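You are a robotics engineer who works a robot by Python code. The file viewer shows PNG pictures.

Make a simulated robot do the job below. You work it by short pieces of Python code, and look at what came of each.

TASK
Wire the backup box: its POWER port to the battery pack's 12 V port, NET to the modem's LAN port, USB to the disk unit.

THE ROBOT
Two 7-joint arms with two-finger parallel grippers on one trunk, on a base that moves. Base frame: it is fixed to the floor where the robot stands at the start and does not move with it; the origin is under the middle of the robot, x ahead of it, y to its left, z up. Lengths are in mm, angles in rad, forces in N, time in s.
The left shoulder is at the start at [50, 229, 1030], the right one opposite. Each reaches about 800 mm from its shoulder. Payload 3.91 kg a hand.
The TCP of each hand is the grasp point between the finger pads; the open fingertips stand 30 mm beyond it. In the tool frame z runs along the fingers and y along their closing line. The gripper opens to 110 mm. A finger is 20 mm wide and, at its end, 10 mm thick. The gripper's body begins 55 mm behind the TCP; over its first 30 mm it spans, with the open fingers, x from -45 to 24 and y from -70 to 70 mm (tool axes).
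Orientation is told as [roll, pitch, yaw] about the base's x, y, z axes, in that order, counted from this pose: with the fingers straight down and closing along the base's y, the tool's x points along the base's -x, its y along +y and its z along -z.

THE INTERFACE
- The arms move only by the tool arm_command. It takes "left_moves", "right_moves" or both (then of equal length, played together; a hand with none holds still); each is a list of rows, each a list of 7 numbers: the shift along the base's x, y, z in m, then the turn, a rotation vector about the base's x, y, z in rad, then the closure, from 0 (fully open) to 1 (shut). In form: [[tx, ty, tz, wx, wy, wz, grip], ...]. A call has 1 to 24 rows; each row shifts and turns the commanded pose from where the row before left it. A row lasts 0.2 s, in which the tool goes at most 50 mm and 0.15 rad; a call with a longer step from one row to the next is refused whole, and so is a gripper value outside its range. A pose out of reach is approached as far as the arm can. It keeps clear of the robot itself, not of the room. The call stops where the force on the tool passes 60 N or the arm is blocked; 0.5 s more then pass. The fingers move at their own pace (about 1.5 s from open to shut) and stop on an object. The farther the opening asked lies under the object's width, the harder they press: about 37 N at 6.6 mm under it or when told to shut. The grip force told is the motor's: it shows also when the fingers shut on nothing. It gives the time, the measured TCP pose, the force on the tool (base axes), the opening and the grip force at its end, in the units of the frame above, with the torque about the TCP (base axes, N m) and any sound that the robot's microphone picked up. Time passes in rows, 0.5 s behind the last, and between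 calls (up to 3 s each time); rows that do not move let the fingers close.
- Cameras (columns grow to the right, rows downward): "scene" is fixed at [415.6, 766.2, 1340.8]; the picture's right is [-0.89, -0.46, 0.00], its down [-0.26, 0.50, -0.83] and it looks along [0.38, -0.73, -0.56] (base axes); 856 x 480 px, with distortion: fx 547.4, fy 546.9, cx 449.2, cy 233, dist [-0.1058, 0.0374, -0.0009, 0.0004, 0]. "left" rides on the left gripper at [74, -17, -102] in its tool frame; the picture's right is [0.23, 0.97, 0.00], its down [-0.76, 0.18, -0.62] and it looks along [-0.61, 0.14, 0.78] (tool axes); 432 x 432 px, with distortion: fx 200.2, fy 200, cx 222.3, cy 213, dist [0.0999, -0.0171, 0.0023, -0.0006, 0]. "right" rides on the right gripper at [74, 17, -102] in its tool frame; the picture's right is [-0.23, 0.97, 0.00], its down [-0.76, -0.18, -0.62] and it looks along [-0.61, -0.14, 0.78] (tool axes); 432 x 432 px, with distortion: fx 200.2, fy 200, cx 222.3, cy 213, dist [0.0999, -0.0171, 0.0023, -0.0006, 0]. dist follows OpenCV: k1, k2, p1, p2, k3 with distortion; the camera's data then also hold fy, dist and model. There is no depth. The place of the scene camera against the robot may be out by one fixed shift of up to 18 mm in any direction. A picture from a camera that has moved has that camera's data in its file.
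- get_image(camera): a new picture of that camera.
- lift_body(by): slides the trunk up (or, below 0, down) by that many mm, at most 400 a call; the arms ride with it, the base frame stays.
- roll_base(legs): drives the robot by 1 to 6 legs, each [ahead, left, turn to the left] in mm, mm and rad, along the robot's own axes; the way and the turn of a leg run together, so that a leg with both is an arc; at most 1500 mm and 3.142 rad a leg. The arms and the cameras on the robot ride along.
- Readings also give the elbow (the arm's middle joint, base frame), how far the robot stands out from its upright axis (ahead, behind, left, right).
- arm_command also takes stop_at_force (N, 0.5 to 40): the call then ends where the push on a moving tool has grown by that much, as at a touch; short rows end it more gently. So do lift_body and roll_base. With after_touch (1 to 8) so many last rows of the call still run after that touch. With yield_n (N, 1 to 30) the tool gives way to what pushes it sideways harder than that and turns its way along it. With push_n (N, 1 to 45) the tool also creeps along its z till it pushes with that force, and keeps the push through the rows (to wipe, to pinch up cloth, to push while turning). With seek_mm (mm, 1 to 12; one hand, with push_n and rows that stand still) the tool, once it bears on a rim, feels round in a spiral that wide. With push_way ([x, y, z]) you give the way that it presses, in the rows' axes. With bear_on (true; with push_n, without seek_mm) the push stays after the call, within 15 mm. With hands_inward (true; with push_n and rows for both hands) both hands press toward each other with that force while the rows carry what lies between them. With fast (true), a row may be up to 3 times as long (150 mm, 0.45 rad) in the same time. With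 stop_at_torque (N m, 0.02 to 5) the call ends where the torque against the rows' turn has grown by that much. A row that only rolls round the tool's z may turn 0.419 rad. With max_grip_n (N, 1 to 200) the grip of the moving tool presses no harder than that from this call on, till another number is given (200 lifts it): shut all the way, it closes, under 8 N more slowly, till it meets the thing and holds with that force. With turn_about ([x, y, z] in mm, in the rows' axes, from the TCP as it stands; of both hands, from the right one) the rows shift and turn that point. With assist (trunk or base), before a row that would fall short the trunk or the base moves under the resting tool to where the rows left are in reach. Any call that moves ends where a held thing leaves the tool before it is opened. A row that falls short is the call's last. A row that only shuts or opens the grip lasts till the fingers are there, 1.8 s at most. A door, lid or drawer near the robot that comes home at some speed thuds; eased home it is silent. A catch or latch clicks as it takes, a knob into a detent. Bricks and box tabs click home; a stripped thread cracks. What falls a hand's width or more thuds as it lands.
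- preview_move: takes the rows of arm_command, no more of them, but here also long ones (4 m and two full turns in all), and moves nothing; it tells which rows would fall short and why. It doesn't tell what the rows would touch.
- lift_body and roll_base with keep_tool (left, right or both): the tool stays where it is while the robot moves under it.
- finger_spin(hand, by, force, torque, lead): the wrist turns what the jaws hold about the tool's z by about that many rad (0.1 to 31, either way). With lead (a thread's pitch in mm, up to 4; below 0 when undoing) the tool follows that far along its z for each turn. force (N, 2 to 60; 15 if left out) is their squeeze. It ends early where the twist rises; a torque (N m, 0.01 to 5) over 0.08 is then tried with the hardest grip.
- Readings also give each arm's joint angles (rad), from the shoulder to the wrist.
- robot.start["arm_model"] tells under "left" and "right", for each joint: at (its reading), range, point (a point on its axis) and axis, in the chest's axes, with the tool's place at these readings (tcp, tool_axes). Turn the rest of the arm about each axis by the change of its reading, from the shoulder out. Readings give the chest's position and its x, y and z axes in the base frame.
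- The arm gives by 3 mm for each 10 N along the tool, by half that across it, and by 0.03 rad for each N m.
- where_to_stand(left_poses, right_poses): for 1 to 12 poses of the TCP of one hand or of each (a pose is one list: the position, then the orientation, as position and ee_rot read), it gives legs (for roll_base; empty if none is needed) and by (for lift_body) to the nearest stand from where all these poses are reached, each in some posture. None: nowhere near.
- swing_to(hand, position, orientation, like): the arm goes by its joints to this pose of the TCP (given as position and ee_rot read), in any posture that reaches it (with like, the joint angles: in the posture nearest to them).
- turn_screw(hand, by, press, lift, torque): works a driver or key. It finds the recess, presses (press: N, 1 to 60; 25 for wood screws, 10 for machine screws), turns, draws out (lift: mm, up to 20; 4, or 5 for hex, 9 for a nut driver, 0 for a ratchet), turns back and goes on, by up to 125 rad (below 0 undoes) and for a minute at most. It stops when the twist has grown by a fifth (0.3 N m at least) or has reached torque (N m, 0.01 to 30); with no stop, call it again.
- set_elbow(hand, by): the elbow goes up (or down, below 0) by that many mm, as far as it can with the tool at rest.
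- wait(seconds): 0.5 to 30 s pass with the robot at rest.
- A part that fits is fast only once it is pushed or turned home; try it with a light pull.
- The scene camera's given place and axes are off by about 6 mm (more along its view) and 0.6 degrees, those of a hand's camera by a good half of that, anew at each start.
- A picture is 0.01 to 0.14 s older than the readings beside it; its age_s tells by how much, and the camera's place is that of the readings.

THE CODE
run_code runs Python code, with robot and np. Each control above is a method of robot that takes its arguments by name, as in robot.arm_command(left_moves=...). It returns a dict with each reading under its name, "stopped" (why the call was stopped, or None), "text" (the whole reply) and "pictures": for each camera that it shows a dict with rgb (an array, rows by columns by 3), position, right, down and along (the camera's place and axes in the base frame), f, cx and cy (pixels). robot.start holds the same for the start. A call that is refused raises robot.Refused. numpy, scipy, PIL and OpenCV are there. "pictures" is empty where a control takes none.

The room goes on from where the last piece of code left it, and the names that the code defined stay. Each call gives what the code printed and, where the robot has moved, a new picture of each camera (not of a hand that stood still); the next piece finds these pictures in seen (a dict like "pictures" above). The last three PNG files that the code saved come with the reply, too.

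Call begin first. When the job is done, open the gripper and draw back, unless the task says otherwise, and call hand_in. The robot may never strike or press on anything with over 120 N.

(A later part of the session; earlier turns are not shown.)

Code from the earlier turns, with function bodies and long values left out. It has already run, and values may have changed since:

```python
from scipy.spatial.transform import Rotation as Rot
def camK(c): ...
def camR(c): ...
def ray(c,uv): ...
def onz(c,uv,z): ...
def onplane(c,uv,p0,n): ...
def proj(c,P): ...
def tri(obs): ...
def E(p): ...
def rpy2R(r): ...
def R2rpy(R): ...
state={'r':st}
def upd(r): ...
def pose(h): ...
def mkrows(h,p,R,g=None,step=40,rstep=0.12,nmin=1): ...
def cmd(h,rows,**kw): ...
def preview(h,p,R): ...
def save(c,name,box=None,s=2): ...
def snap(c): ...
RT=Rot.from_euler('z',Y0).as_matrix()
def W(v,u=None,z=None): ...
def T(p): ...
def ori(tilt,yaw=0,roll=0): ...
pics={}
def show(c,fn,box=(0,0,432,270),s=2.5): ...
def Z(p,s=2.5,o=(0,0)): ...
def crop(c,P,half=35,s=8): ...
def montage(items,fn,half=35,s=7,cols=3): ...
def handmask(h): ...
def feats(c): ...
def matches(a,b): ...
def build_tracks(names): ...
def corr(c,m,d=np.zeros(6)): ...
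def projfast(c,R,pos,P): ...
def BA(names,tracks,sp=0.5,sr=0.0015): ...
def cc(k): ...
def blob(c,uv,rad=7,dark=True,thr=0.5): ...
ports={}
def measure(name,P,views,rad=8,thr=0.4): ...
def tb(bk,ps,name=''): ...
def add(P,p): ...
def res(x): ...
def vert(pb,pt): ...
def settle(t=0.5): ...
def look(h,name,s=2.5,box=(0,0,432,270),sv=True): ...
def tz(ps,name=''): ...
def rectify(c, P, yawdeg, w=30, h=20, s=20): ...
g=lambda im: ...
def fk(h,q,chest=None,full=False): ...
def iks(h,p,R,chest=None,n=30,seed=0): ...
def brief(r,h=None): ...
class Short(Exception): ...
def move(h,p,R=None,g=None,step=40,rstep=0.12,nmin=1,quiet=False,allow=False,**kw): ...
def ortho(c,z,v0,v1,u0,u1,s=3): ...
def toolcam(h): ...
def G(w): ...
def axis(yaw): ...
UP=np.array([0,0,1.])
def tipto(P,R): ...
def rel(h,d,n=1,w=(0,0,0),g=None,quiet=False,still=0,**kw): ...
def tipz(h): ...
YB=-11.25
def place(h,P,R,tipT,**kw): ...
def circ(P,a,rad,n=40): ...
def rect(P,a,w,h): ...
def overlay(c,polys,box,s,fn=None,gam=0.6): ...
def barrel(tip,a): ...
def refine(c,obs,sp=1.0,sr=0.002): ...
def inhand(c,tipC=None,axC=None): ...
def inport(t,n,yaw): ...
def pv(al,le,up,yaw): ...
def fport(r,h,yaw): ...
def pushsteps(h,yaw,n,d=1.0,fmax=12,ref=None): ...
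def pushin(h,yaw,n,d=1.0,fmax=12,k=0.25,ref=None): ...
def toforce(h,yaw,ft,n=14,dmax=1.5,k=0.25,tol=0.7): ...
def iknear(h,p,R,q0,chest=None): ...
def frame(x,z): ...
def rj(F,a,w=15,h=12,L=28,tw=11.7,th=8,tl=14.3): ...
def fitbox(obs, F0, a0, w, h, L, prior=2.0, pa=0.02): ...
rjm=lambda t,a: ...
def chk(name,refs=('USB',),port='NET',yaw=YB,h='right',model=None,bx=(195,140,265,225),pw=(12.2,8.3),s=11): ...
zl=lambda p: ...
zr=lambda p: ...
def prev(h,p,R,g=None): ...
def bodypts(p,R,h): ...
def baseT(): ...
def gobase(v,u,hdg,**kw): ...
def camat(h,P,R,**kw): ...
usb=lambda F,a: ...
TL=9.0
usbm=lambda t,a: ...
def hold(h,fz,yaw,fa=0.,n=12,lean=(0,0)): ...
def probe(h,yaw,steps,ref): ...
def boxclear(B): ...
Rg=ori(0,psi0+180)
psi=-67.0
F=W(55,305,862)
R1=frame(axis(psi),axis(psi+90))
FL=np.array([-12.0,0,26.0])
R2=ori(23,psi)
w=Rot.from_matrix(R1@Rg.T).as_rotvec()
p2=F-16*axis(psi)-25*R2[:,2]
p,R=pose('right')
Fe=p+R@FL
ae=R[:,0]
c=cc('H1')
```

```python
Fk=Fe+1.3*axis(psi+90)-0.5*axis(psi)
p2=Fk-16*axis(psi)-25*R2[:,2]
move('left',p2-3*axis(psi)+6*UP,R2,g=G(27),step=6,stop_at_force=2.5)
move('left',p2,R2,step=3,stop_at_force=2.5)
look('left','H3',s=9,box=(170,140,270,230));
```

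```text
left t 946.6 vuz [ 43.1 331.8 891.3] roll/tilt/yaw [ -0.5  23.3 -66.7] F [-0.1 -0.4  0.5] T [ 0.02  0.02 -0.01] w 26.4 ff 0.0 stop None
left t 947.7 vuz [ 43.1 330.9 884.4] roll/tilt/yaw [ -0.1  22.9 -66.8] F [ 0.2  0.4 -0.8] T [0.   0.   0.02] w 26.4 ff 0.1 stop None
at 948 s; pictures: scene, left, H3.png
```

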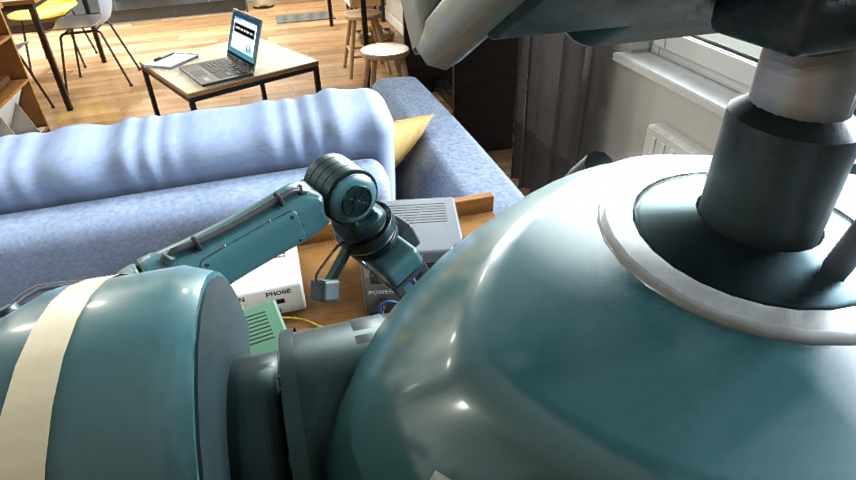

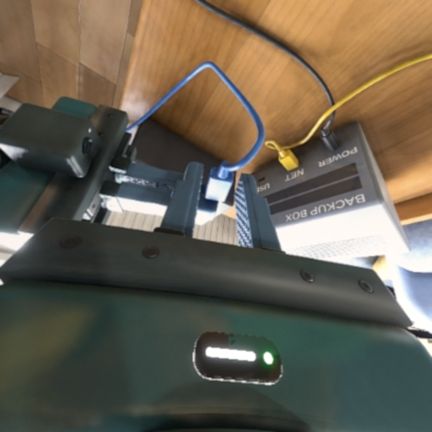

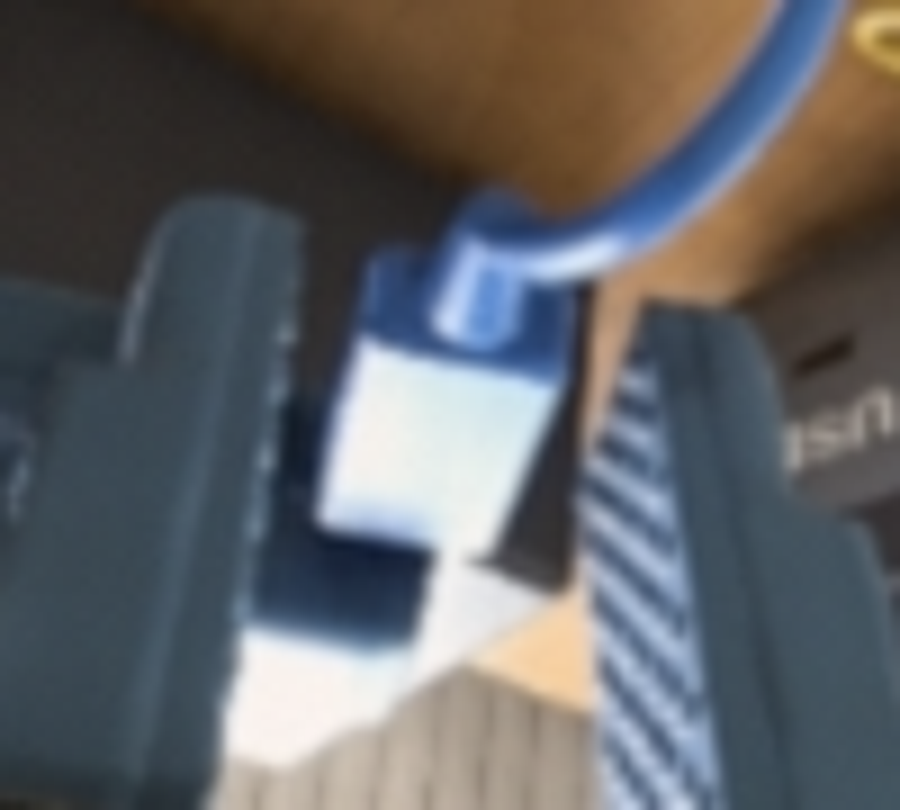

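```python
rel('left',[0,0,0],n=3,g=G(18.5)); r=rel('left',[0,0,0],n=5,g=1.0); brief(r,'right')
if 13<r['left_grip_width']<17:
    look('left','H4',s=9,box=(170,140,270,230))
    rel('right',[0,0,0],n=4,g=G(18))
    rel('right',10*axis(psi)-8*axis(psi+90),n=3)
    rel('right',10*axis(psi)-40*axis(psi+90),n=3)
    rel('right',[0,0,0],n=6,g=G(80))
    look('left','H5',s=9,box=(170,140,270,230)); look('right','H6',s=5,box=(130,100,330,260))
```

```text
left t 949.2 vuz [ 42.7 330.9 884.4] roll/tilt/yaw [  0.3  23.3 -67.1] F [ 0.4  0.1 -0.4] T [-0.01 -0.01 -0.02] w 18.8 ff 0.1 stop None
left t 950.6 vuz [ 42.7 330.9 884.4] roll/tilt/yaw [  0.3  23.3 -67.1] F [-0.4  0.5 -0.1] T [-0.01  0.01  0.02] w 14.9 ff 36.8 stop None
right t 950.6 vuz [ 34.1 284.5 861. ] roll/tilt/yaw [-90.5  -0.  113.2] F [ 0.  -0.4 -0.1] T [-0.01 -0.   -0.04] w 3.3 ff 37.0 stop None
right t 952.3 vuz [ 34.2 284.6 861. ] roll/tilt/yaw [-90.5  -0.  113.2] F [ 0.2 -0.5 -0.2] T [-0.01  0.02 -0.01] w 18.3 ff 0.1 stop None
right t 953.3 vuz [ 32.3 271.6 862.1] roll/tilt/yaw [-90.5  -0.  113.2] F [-0.5  0.6 -0.2] T [0.01 0.01 0.01] w 18.3 ff 0.1 stop None
right t 954.2 vuz [ -0.6 247.6 860.7] roll/tilt/yaw [-90.3  -0.  113.2] F [-0.1 -0.1  0.5] T [-0.    0.01 -0.02] w 18.3 ff 0.0 stop None
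right t 956.4 vuz [ -0.5 247.7 860.7] roll/tilt/yaw [-90.4  -0.  113.2] F [ 0.6 -0.3 -0.3] T [0.03 0.03 0.  ] w 79.6 ff 0.1 stop None
at 957 s; pictures: scene, right, left, H4.png, H5.png, H6.png
```

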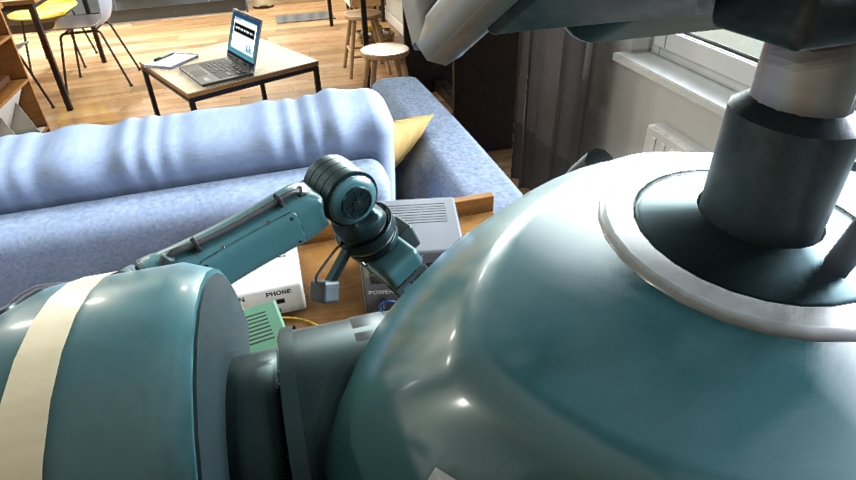

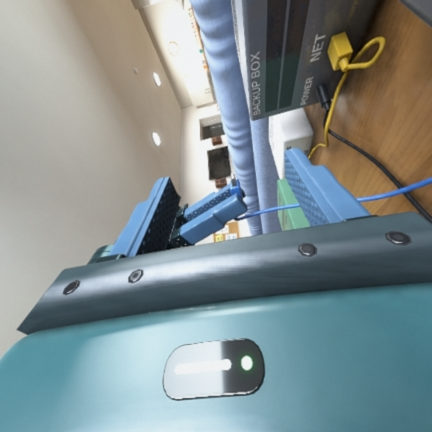

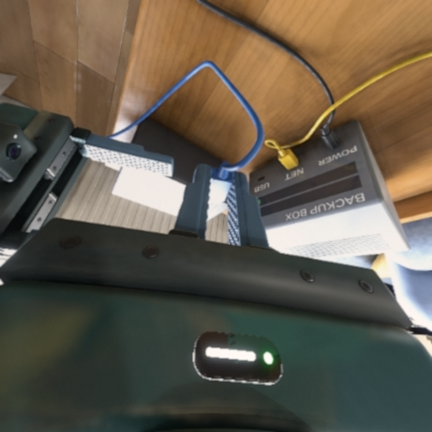

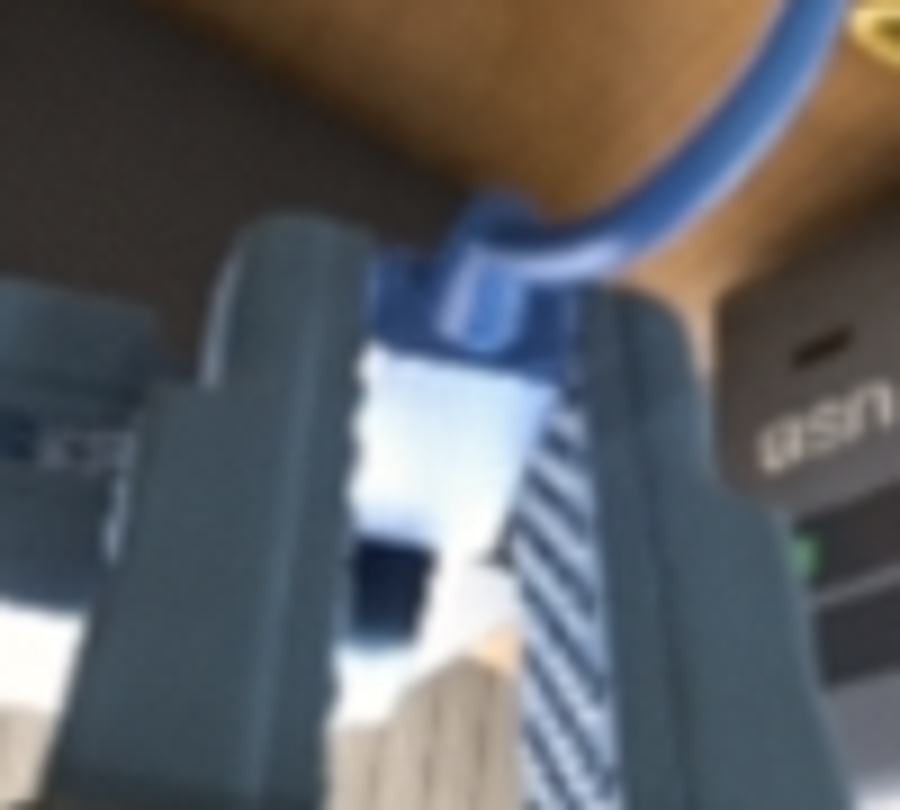

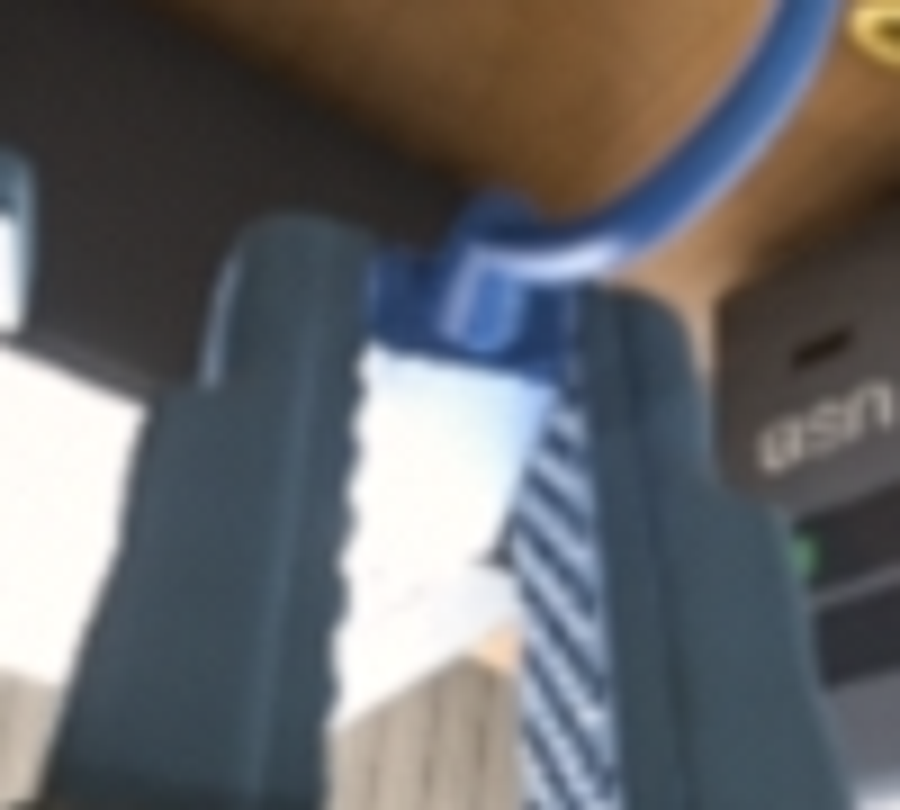

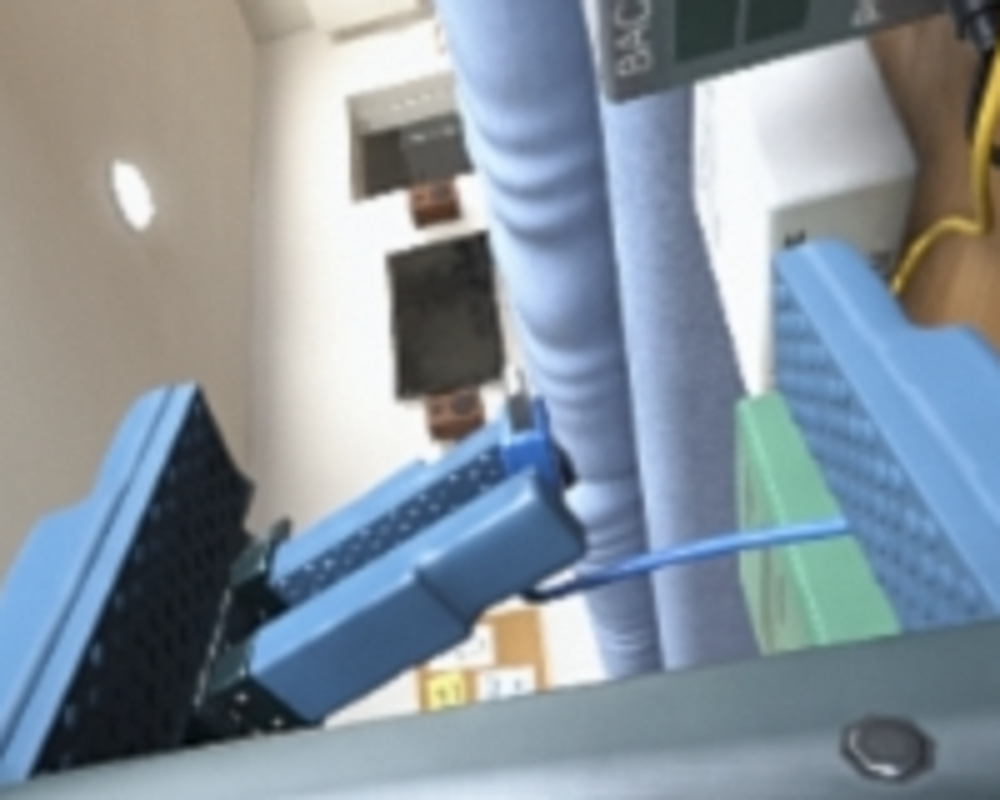

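```python
rel('right',28*axis(psi+90)-4*axis(psi),n=4)
look('right','H7',sv=False); look('left','H8',sv=False)
Fc=Fk-2.3*UP; a0=axis(psi)
cL=cc('H8'); cR_=cc('H7')
overlay(cL,usbm(Fc+TL*a0,a0),(195,155,245,215),15,'o1.png',gam=1.3)
uv=proj(cR_,Fc)[0].astype(int); bxR=(uv[0]-22,uv[1]-22,uv[0]+22,uv[1]+30); print(bxR)
overlay(cR_,usbm(Fc+TL*a0,a0),bxR,18,'o2.png',gam=0.9); show(cR_,'o3.png',bxR,18)
```

```text
right t 958.6 vuz [ 23.9 261.6 861.2] roll/tilt/yaw [-90.4  -0.  113.2] F [-0.5 -0.5 -0.5] T [-0.03 -0.    0.01] w 79.6 ff 0.0 stop None
(np.int64(213), np.int64(176), np.int64(257), np.int64(228))
at 960 s; pictures: scene, right, o1.png, o2.png, o3.png
```

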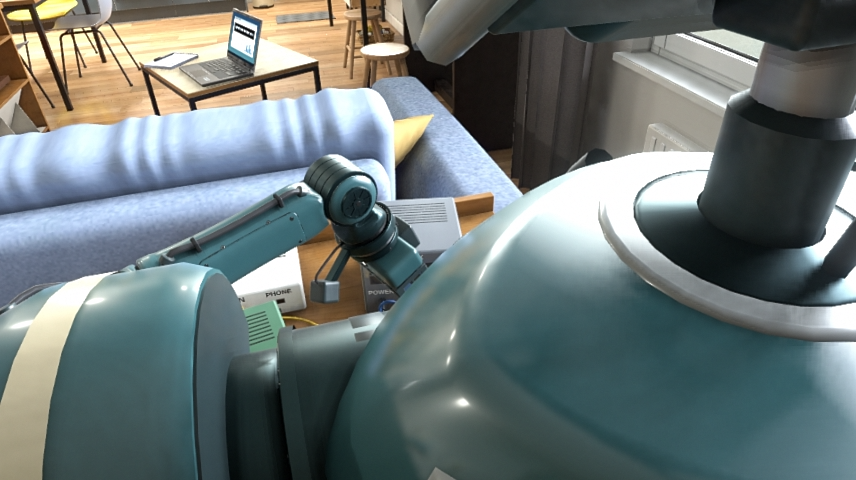

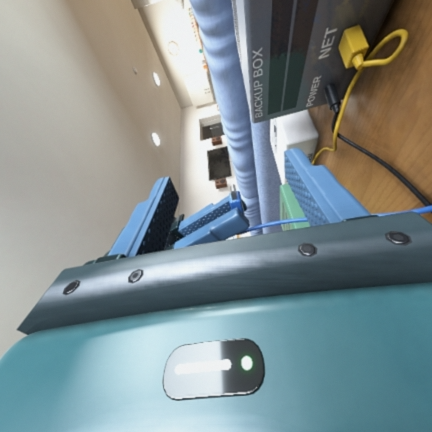

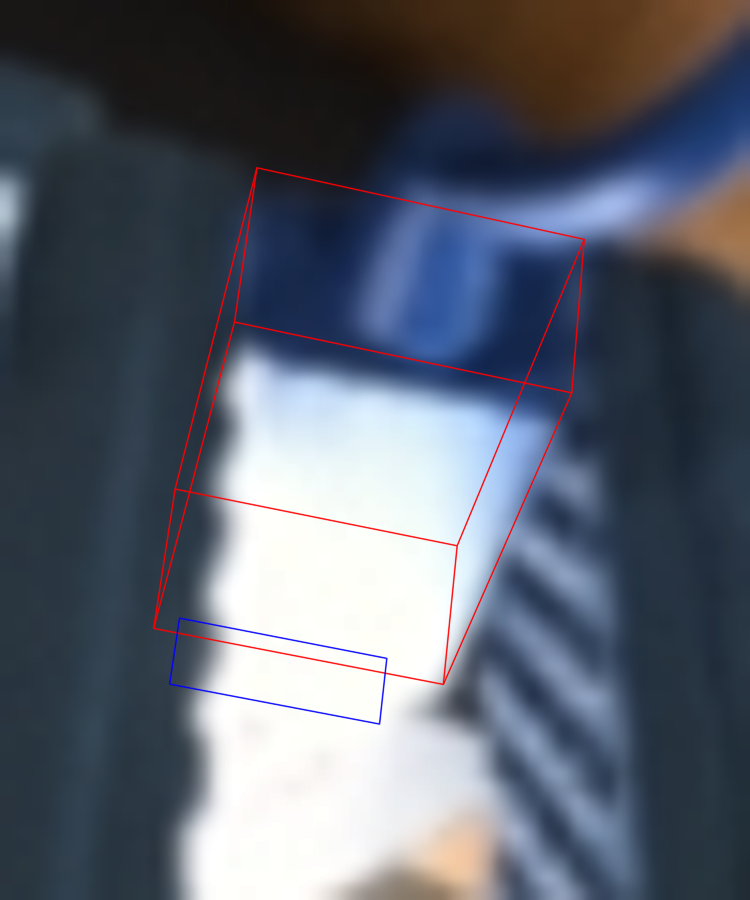

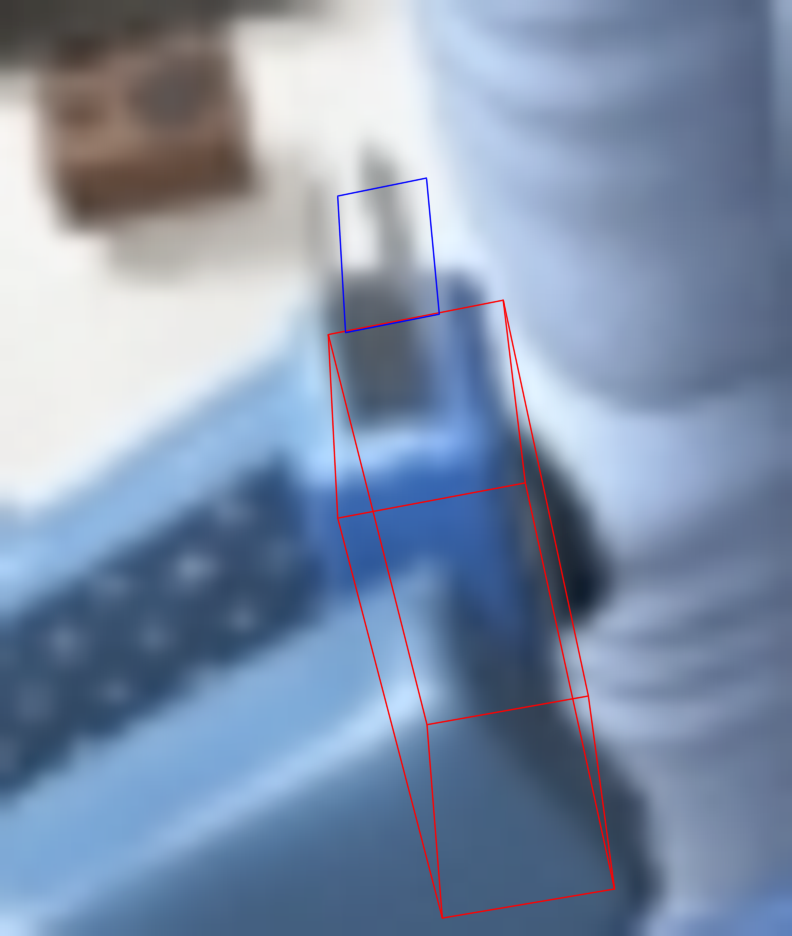

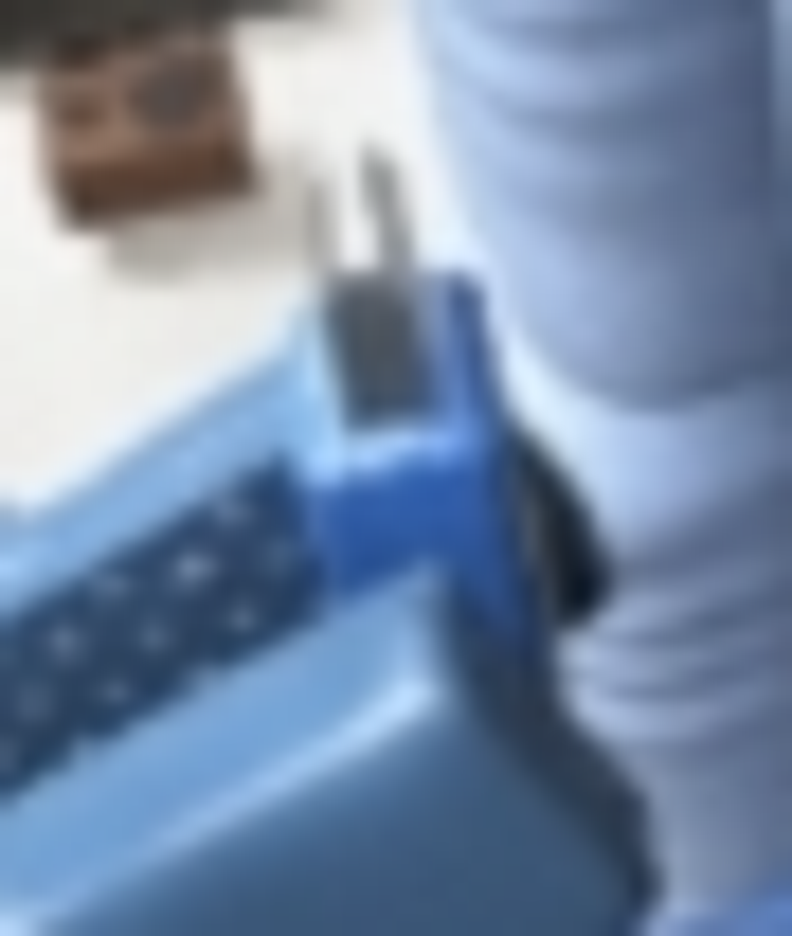

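```python
TL=10.0
Fc=Fk-1.3*UP+1.0*a0; t=Fc+TL*a0
tipC=camR(cL).T@(t-cL['position']); axC=camR(cL).T@a0
p,R=pics['H8']['tcp']; tipT=R.T@(t-p); print(tipC,axC,tipT)
rel('right',15*axis(psi)-70*axis(psi+90)+30*UP,n=4)
move('right',W(-60,120,930),frame(axis(-67),axis(23)),step=30)
Ru=ori(23.2,YB)
pu=ports['USB']+10*axis(YB)-Ru@tipT
print(T(pu),boxclear(bodypts(pu,Ru,'left')),prev('left',pu,Ru))
```

```text
[ -8.268  -9.88  170.662] [-0.214  0.447  0.868] [-25.055   1.055  37.293]
right t 960.9 vuz [-34.7 221.  891.6] roll/tilt/yaw [-90.3  -0.  113.2] F [-0.3 -0.6  0. ] T [ 0.    0.   -0.02] w 79.6 ff 0.0 stop None
right t 962.3 vuz [-60.7 120.3 928.7] roll/tilt/yaw [-90.1   0.1 112.8] F [-0.1 -0.3 -0.4] T [-0.02 -0.01  0.  ] w 79.6 ff 0.0 stop None
[154.033 234.35  754.701] {'backup': 14, 'disk': 12, 'batt': 166} every row is in reach
at 962 s; pictures: scene, right
```

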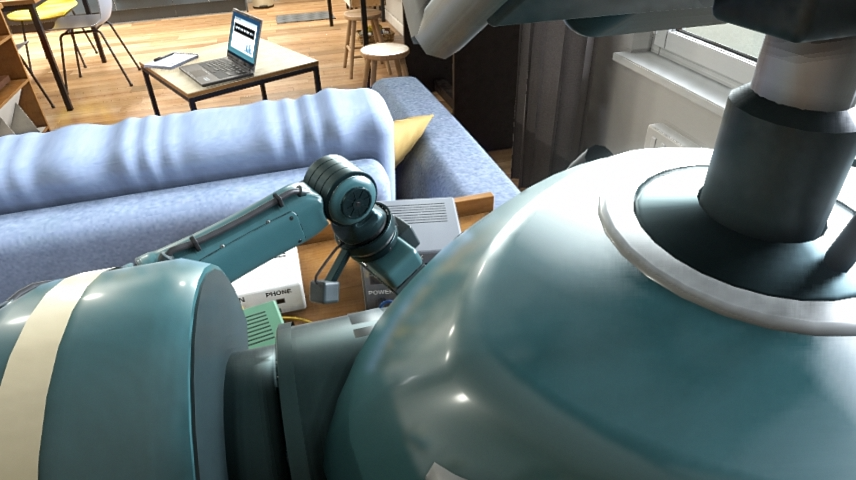

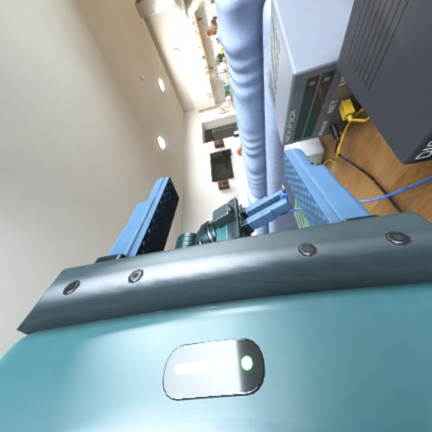

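```python
move('right',W(-20,40,960),Rg,g=0.0,step=25,rstep=0.1)
move('right',W(0,0,960),ori(10,30),step=25)
place('left',W(100,270,815),ori(23.2,-35),tipT,step=15,stop_at_force=4)
place('left',W(130,245,765),Ru,tipT,step=15,stop_at_force=4)
print(boxclear(bodypts(*pose('left'),'left')))
look('left','U0',s=3,box=(60,0,380,260));
```

```text
Traceback (most recent call last):
  File "code157", line 2, in <module>
    move('right',W(-20,40,960),Rg,g=0.0,step=25,rstep=0.1)
    ~~~~^^^^^^^^^^^^^^^^^^^^^^^^^^^^^^^^^^^^^^^^^^^^^^^^^^
  File "code27", line 7, in move
    if 'every row is in reach' not in pv: raise Short(pv)
                                          ^^^^^^^^^^^^^^^
Short: right hand would fall short: row 3, 4, 5, 6, 7, 8, 9, 10, 11, 12, 13, 14, 15, 16 (row 3: joint 4 at its end (1 is at the shoulder); short by 6.0 mm and 0.105 rad; another posture of the arm reaches the last pose; with assist the robot looks for a place from which the rows are in reach)
at 962 s; pictures: scene
```

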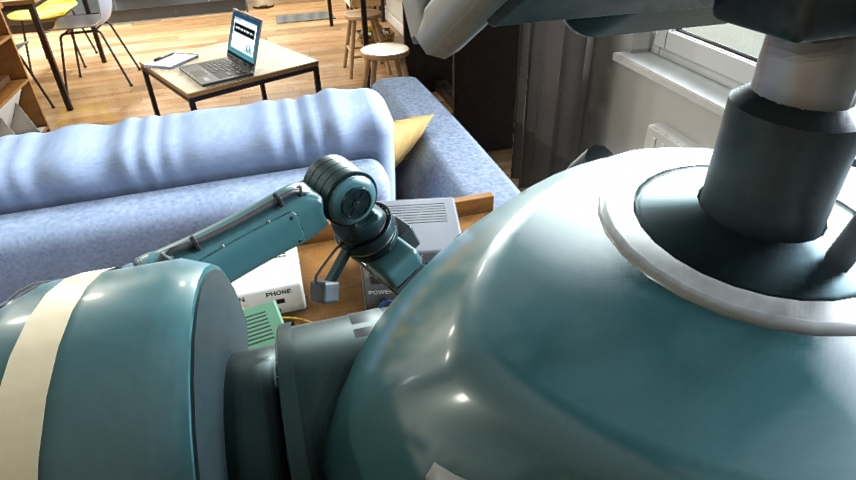

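```python
print(state['r']['right_joint angles'])
R1_=pose('right')[1]
move('right',W(60,20,930),R1_,step=25)
move('right',W(70,0,920),Rg,g=0.0,step=25,rstep=0.1)
move('right',W(40,-30,940),ori(10,30),step=25)
print(state['r']['right_joint angles'])
place('left',W(100,270,815),ori(23.2,-35),tipT,step=15,stop_at_force=4)
place('left',W(130,245,765),Ru,tipT,step=15,stop_at_force=4)
print(boxclear(bodypts(*pose('left'),'left')))
look('left','U0',s=3,box=(60,0,380,260));
```

```text
[1.03, 1.215, -2.119, 2.414, -1.222, -1.166, 0.499]
right t 964.1 vuz [ 60.5  20.2 931.8] roll/tilt/yaw [-90.1   0.1 112.8] F [ 0.1  0.8 -0.2] T [ 0.01  0.01 -0.01] w 79.6 ff 0.1 stop None
right t 967.8 vuz [ 68.9   0.2 920.3] roll/tilt/yaw [  0.1   0.2 112.8] F [-0.8 -0.4 -0.2] T [-0.04  0.04  0.  ] w 109.5 ff 0.1 stop None
right t 970.8 vuz [ 41.3 -30.1 939.4] roll/tilt/yaw [-0.1  9.6 29.5] F [ 0.4 -0.5 -0.1] T [-0.01 -0.01  0.  ] w 109.5 ff 0.1 stop None
[1.951, 1.168, -2.114, 1.869, 1.632, -1.18, 0.147]
left t 974.0 vuz [ 70.3 290.2 839.4] roll/tilt/yaw [ -0.1  22.7 -35.1] F [-0.2 -0.2  0.3] T [-0.    0.03  0.01] w 14.9 ff 37.6 stop None
left t 977.1 vuz [ 91.1 251.2 787.9] roll/tilt/yaw [  0.2  23.2 -11.6] F [-0.3  0.4 -1.3] T [0.02 0.01 0.01] w 14.9 ff 37.2 stop None
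{'backup': 85, 'disk': 45, 'batt': 154}
at 978 s; pictures: scene, right, left, U0.png
```

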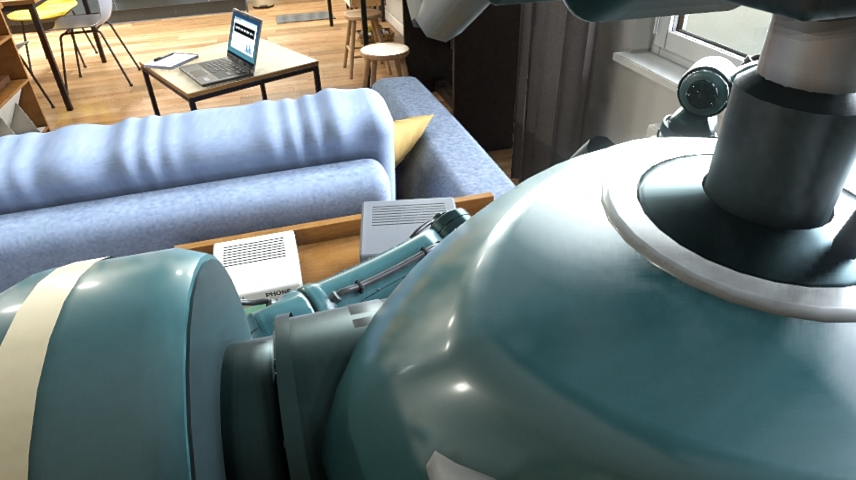

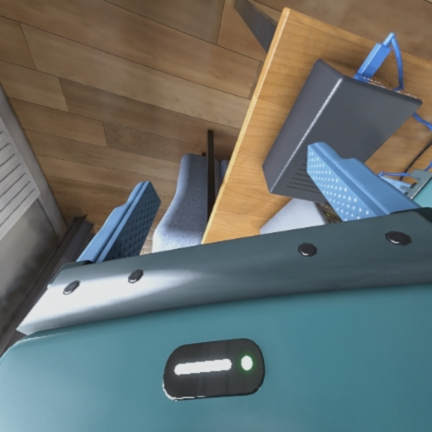

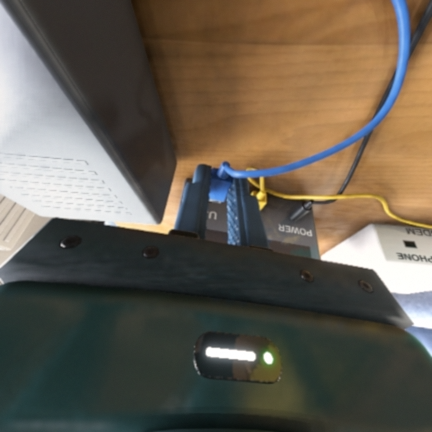

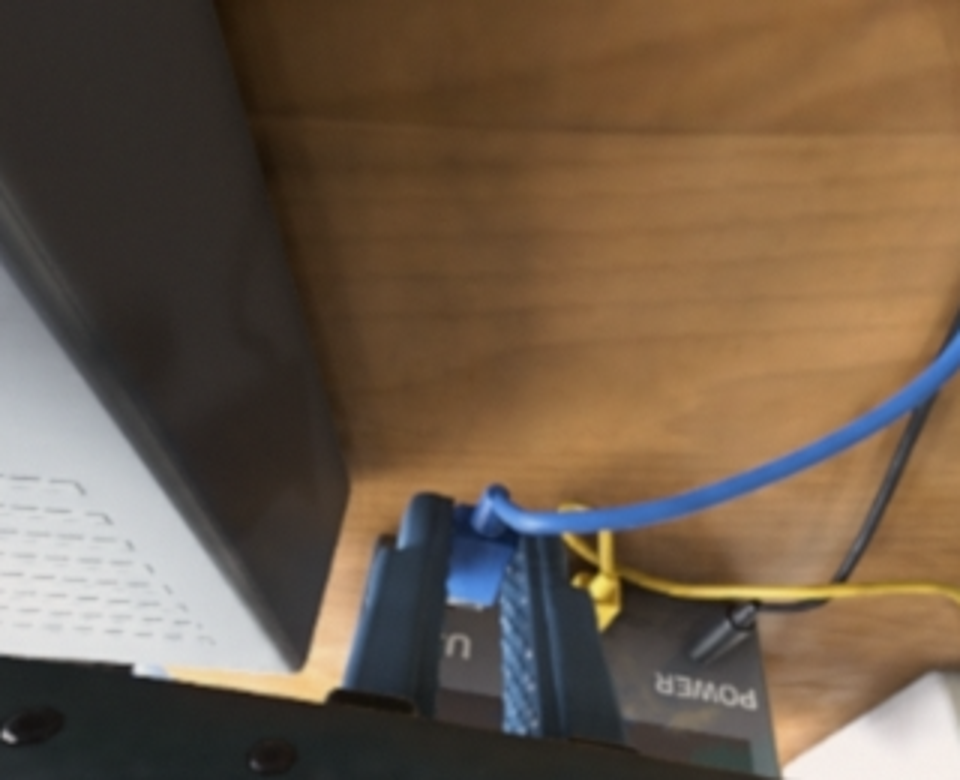

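```python
place('left',ports['USB']-28*axis(YB)+1*UP,Ru,tipT,step=12,stop_at_force=4)
place('left',ports['USB']-14*axis(YB)+1*UP,Ru,tipT,step=6,stop_at_force=3)
chk('c1',refs=(),port='USB',yaw=YB,h='left',model=usbm,bx=(185,160,245,225),pw=(12.5,4.8),s=14);
show(pics['c1'],'c1raw.png',(185,160,245,225),14); print(boxclear(bodypts(*pose('left'),'left')))
```

```text
left t 979.7 vuz [116.8 241.8 757.6] roll/tilt/yaw [  0.1  23.3 -11. ] F [-0.1  0.6 -0.4] T [ 0.01  0.04 -0.01] w 14.9 ff 36.9 stop None
left t 980.7 vuz [132.  239.4 755.2] roll/tilt/yaw [  0.1  23.1 -11. ] F [-0.   0.3  0. ] T [ 0.04 -0.01 -0.03] w 14.9 ff 37.2 stop None
c1 resid [] tip rel [-14.857  -0.271   1.016] unrefined [-14.857  -0.271   1.016] axis deg [ 0.  -0.2]
{'backup': 37, 'disk': 13, 'batt': 161}
at 981 s; pictures: scene, left, c1.png, c1raw.png
```

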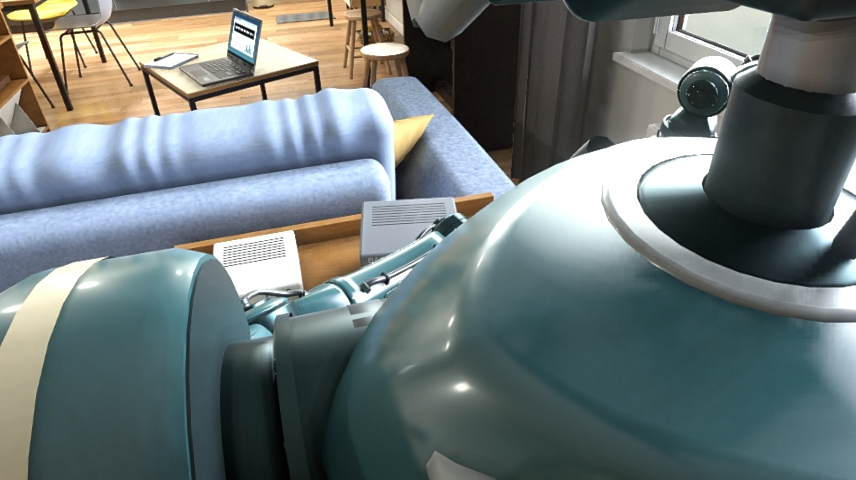

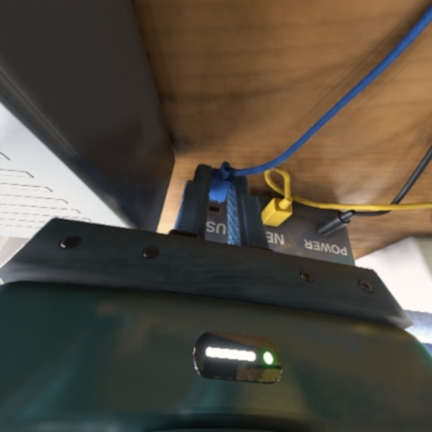

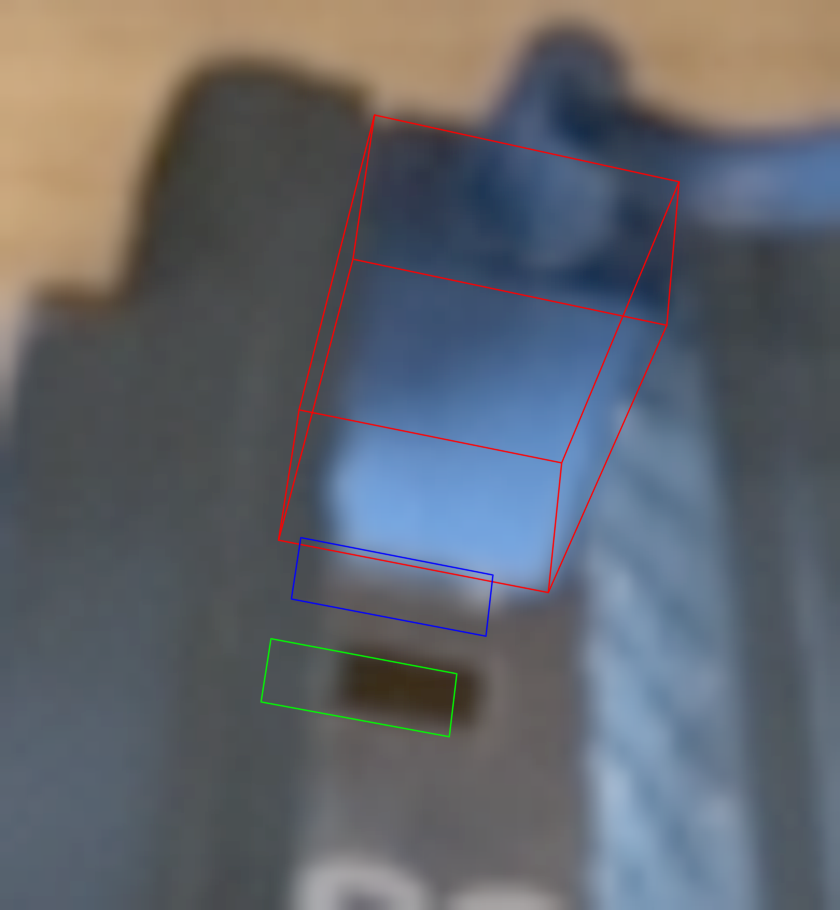

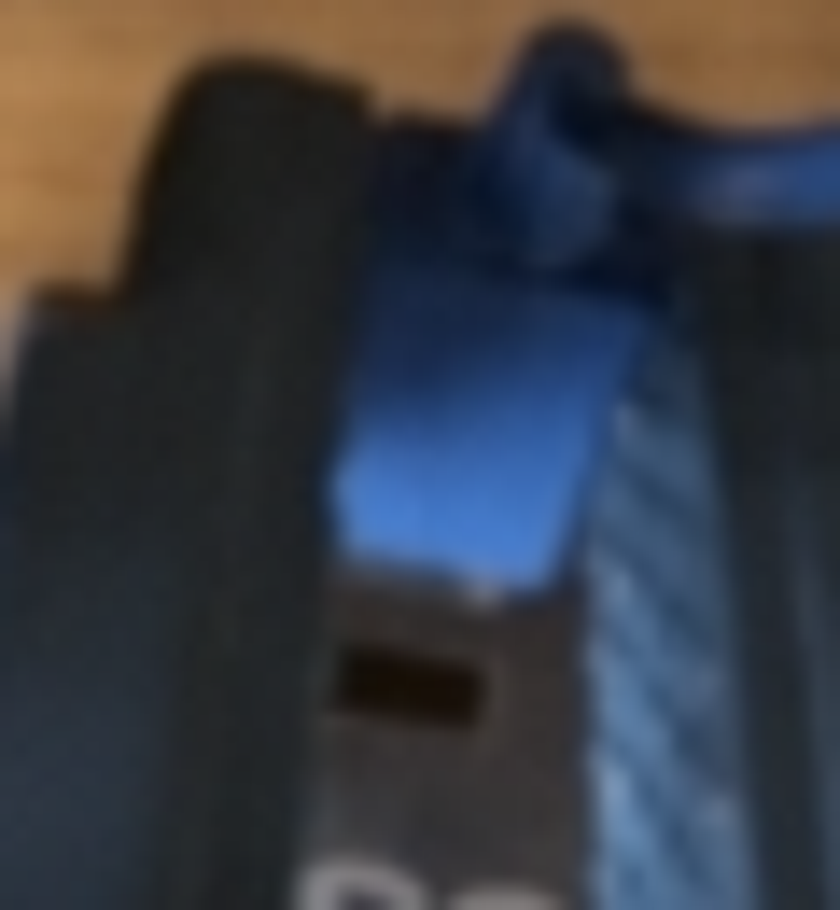

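```python
ports['USB']=ports['USB']+1.6*axis(YB+90)
rel('left',pv(9.5,1.9,-0.8,YB),n=5,still=3)
chk('c1',refs=(),port='USB',yaw=YB,h='left',model=usbm,bx=(195,180,235,220),pw=(12.5,4.8),s=20);
show(pics['c1'],'c1raw.png',(195,180,235,220),20)
```

```text
left t 982.9 vuz [141.3 238.3 755.3] roll/tilt/yaw [ -0.2  23.1 -11.4] F [-0.6  0.1  0.1] T [-0.01 -0.01 -0.02] w 14.9 ff 37.3 stop None
c1 resid [] tip rel [-4.682 -1.181 -0.283] unrefined [-4.682 -1.181 -0.283] axis deg [-0.4 -0.2]
at 983 s; pictures: scene, left, c1.png, c1raw.png
```

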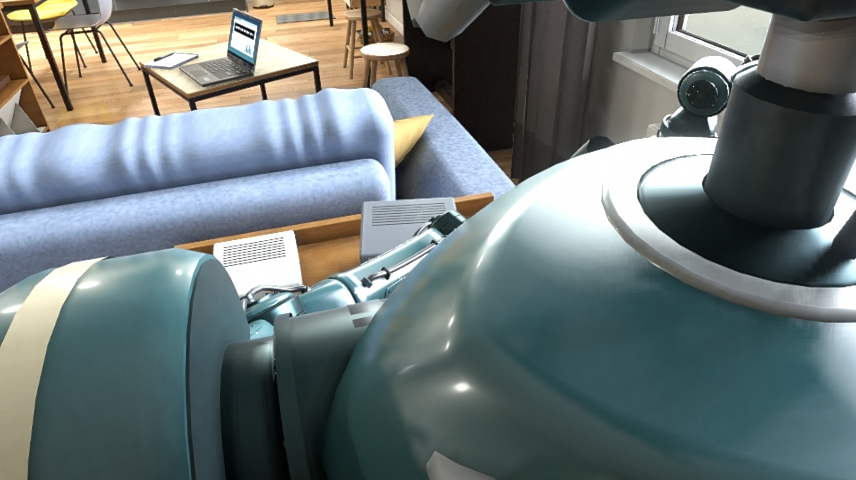

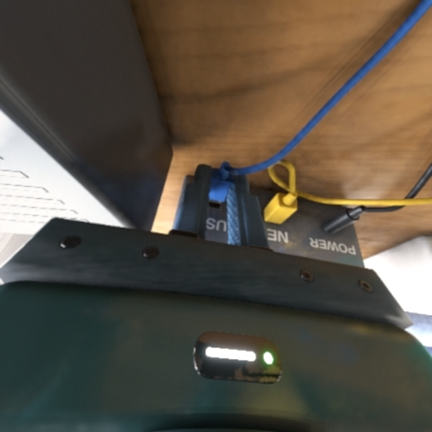

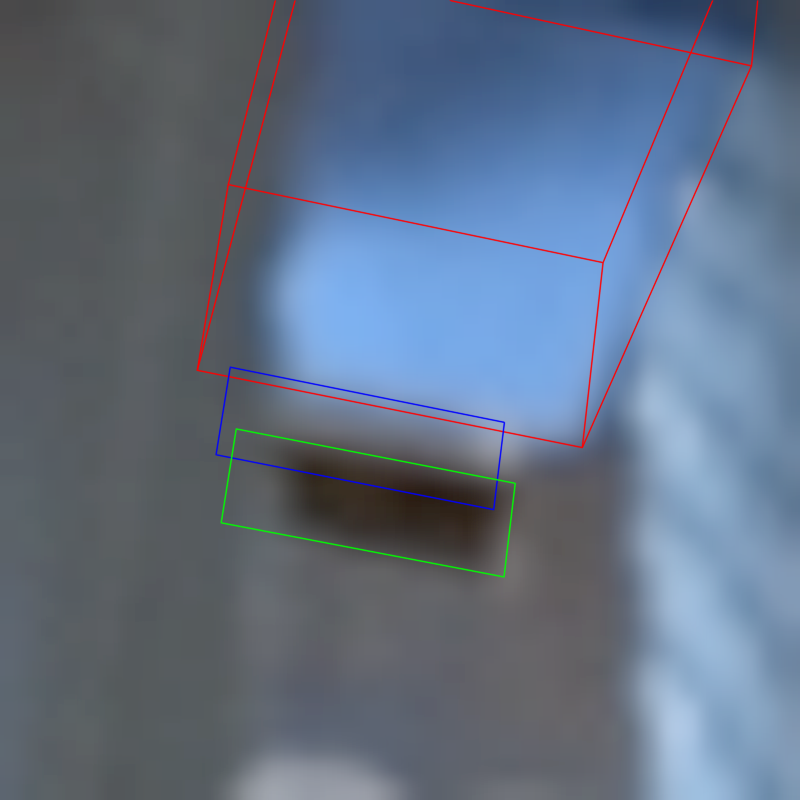

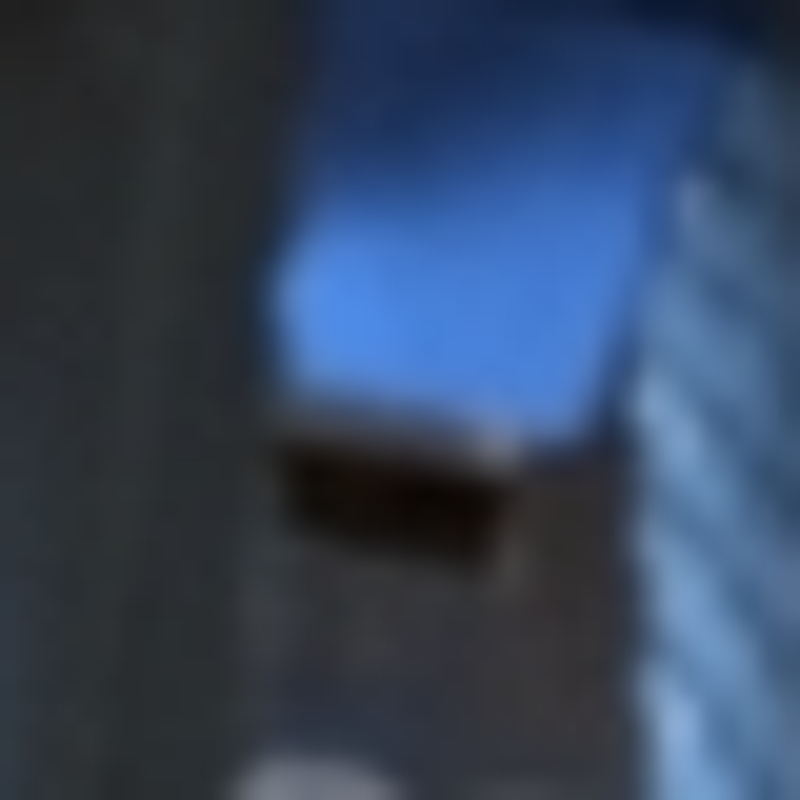

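```python
p0L=pose('left')[0].copy()
rel('left',pv(1.5,0.2,0.3,YB),still=3,quiet=True)
pushin('left',YB,9,d=1.0,fmax=6,k=0.3,ref=p0L)
chk('c1',refs=(),port='USB',yaw=YB,h='left',model=usbm,bx=(195,180,235,220),pw=(12.5,4.8),s=20);
```

```text
0 d [ 2.   1.3 -0.4] F [ 0.4  0.7 -0.1] T [ 0.02 -0.01  0.  ] []
1 d [ 2.9  0.7 -0.9] F [-0.3  0.1 -0.2] T [-0.    0.01  0.  ] []
2 d [ 5.2  1.2 -1.4] F [ 0.3 -0.4 -0.3] T [-0.03 -0.01  0.01] []
3 d [ 5.4  1.6 -1. ] F [-0.9  1.3  0.7] T [ 0.02 -0.    0.02] []
4 d [ 5.4  1.6 -1. ] F [-1.  -0.2  1.2] T [0.01 0.04 0.01] []
5 d [ 6.7  1.7 -0.5] F [-2.7  0.7  0.4] T [-0.02  0.04  0.01] []
6 d [ 7.4  1.3 -0.3] F [-4.2 -1.4  0.4] T [-0.02  0.05 -0.02] []
7 d [ 7.7  1.2 -0.2] F [-5.2  0.2  1. ] T [ 0.02  0.08 -0.01] []
8 d [7.8 1.  0.1] F [-6.4  0.9  1.5] T [-0.03  0.09 -0.01] []
c1 resid [] tip rel [ 4.662 -1.508  0.676] unrefined [ 4.662 -1.508  0.676] axis deg [-0.3 -0.4]
at 995 s; pictures: scene, left, c1.png
```

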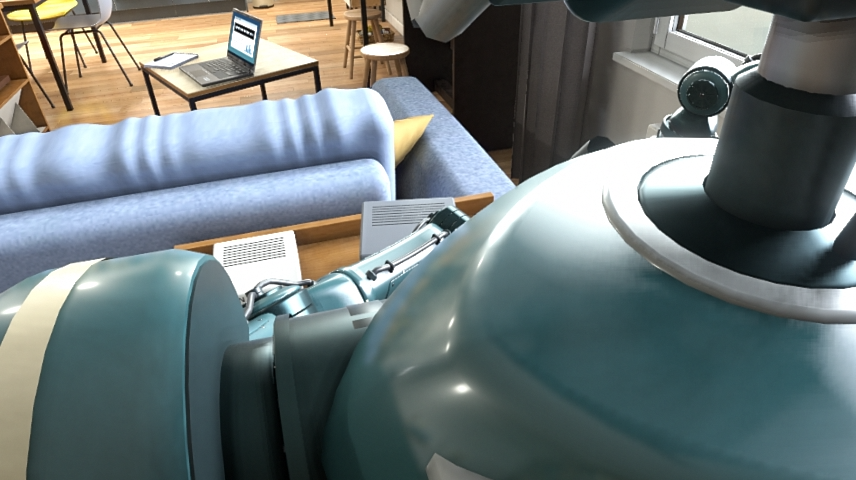

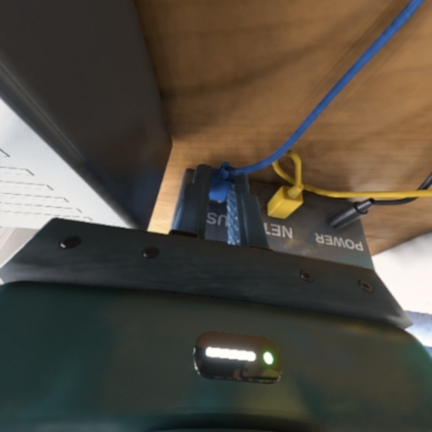

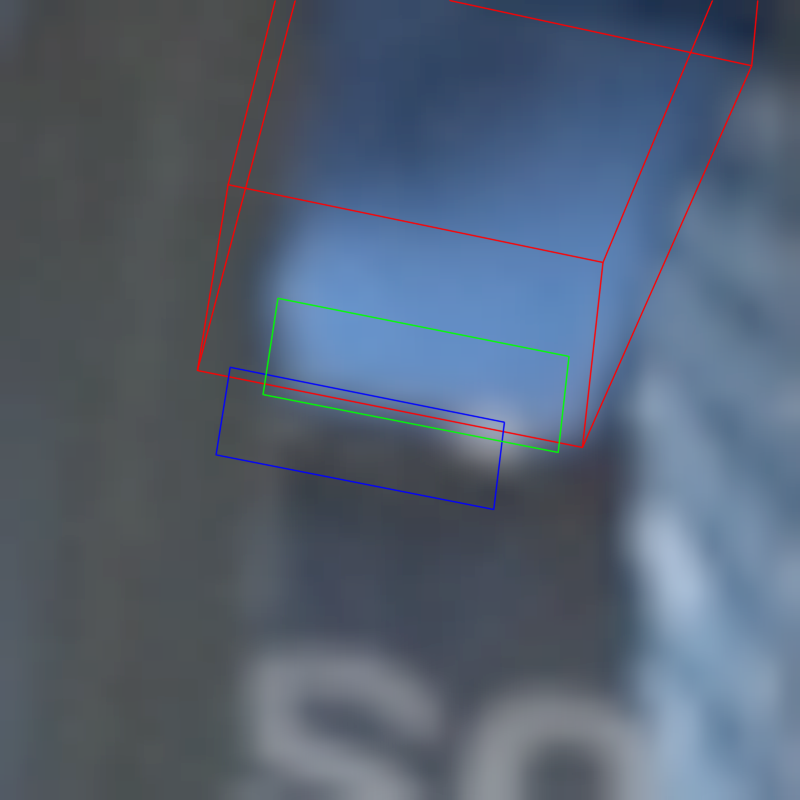

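```python
pushin('left',YB,12,d=1.0,fmax=13,k=0.25,ref=p0L)
chk('c1',refs=(),port='USB',yaw=YB,h='left',model=usbm,bx=(185,160,245,225),pw=(12.5,4.8),s=14);
```

```text
0 d [8.1 1.2 0.2] F [-7.  -0.6 -0.1] T [-0.01  0.17 -0.01] []
1 d [ 9.   1.4 -1.5] F [-8.8 -0.2 -0.6] T [-0.01  0.17  0.  ] []
2 d [ 9.2  1.4 -1.5] F [-8.6  0.5 -0.1] T [-0.01  0.22 -0.01] []
3 d [10.7  0.2  0.5] F [-10.5   1.1   0.7] T [0.03 0.23 0.  ] []
4 d [11.   0.1  0.4] F [-11.7   1.9   1.8] T [0.06 0.19 0.03] []
5 d [14.1  1.2  0.1] F [-9.1 -0.3  0.5] T [-0.02  0.18  0.01] []
6 d [14.3  1.2 -0.6] F [-9.7 -1.1  0.4] T [-0.02  0.27 -0.02] ['heard: snap']
7 d [14.8  1.1 -0.5] F [-10.8  -1.2   0.4] T [-0.01  0.22 -0.04] []
8 d [14.4  1.4 -0.4] F [-12.3   0.1   0.1] T [0.   0.25 0.05] []
9 d [14.5  1.5 -0.3] F [-15.4  -0.6   0.5] T [-0.03  0.32 -0.04] []
c1 resid [] tip rel [ 9.008 -0.756  0.705] unrefined [ 9.008 -0.756  0.705] axis deg [-0.5 -1.3]
at 1006 s; pictures: scene, left, c1.png
```

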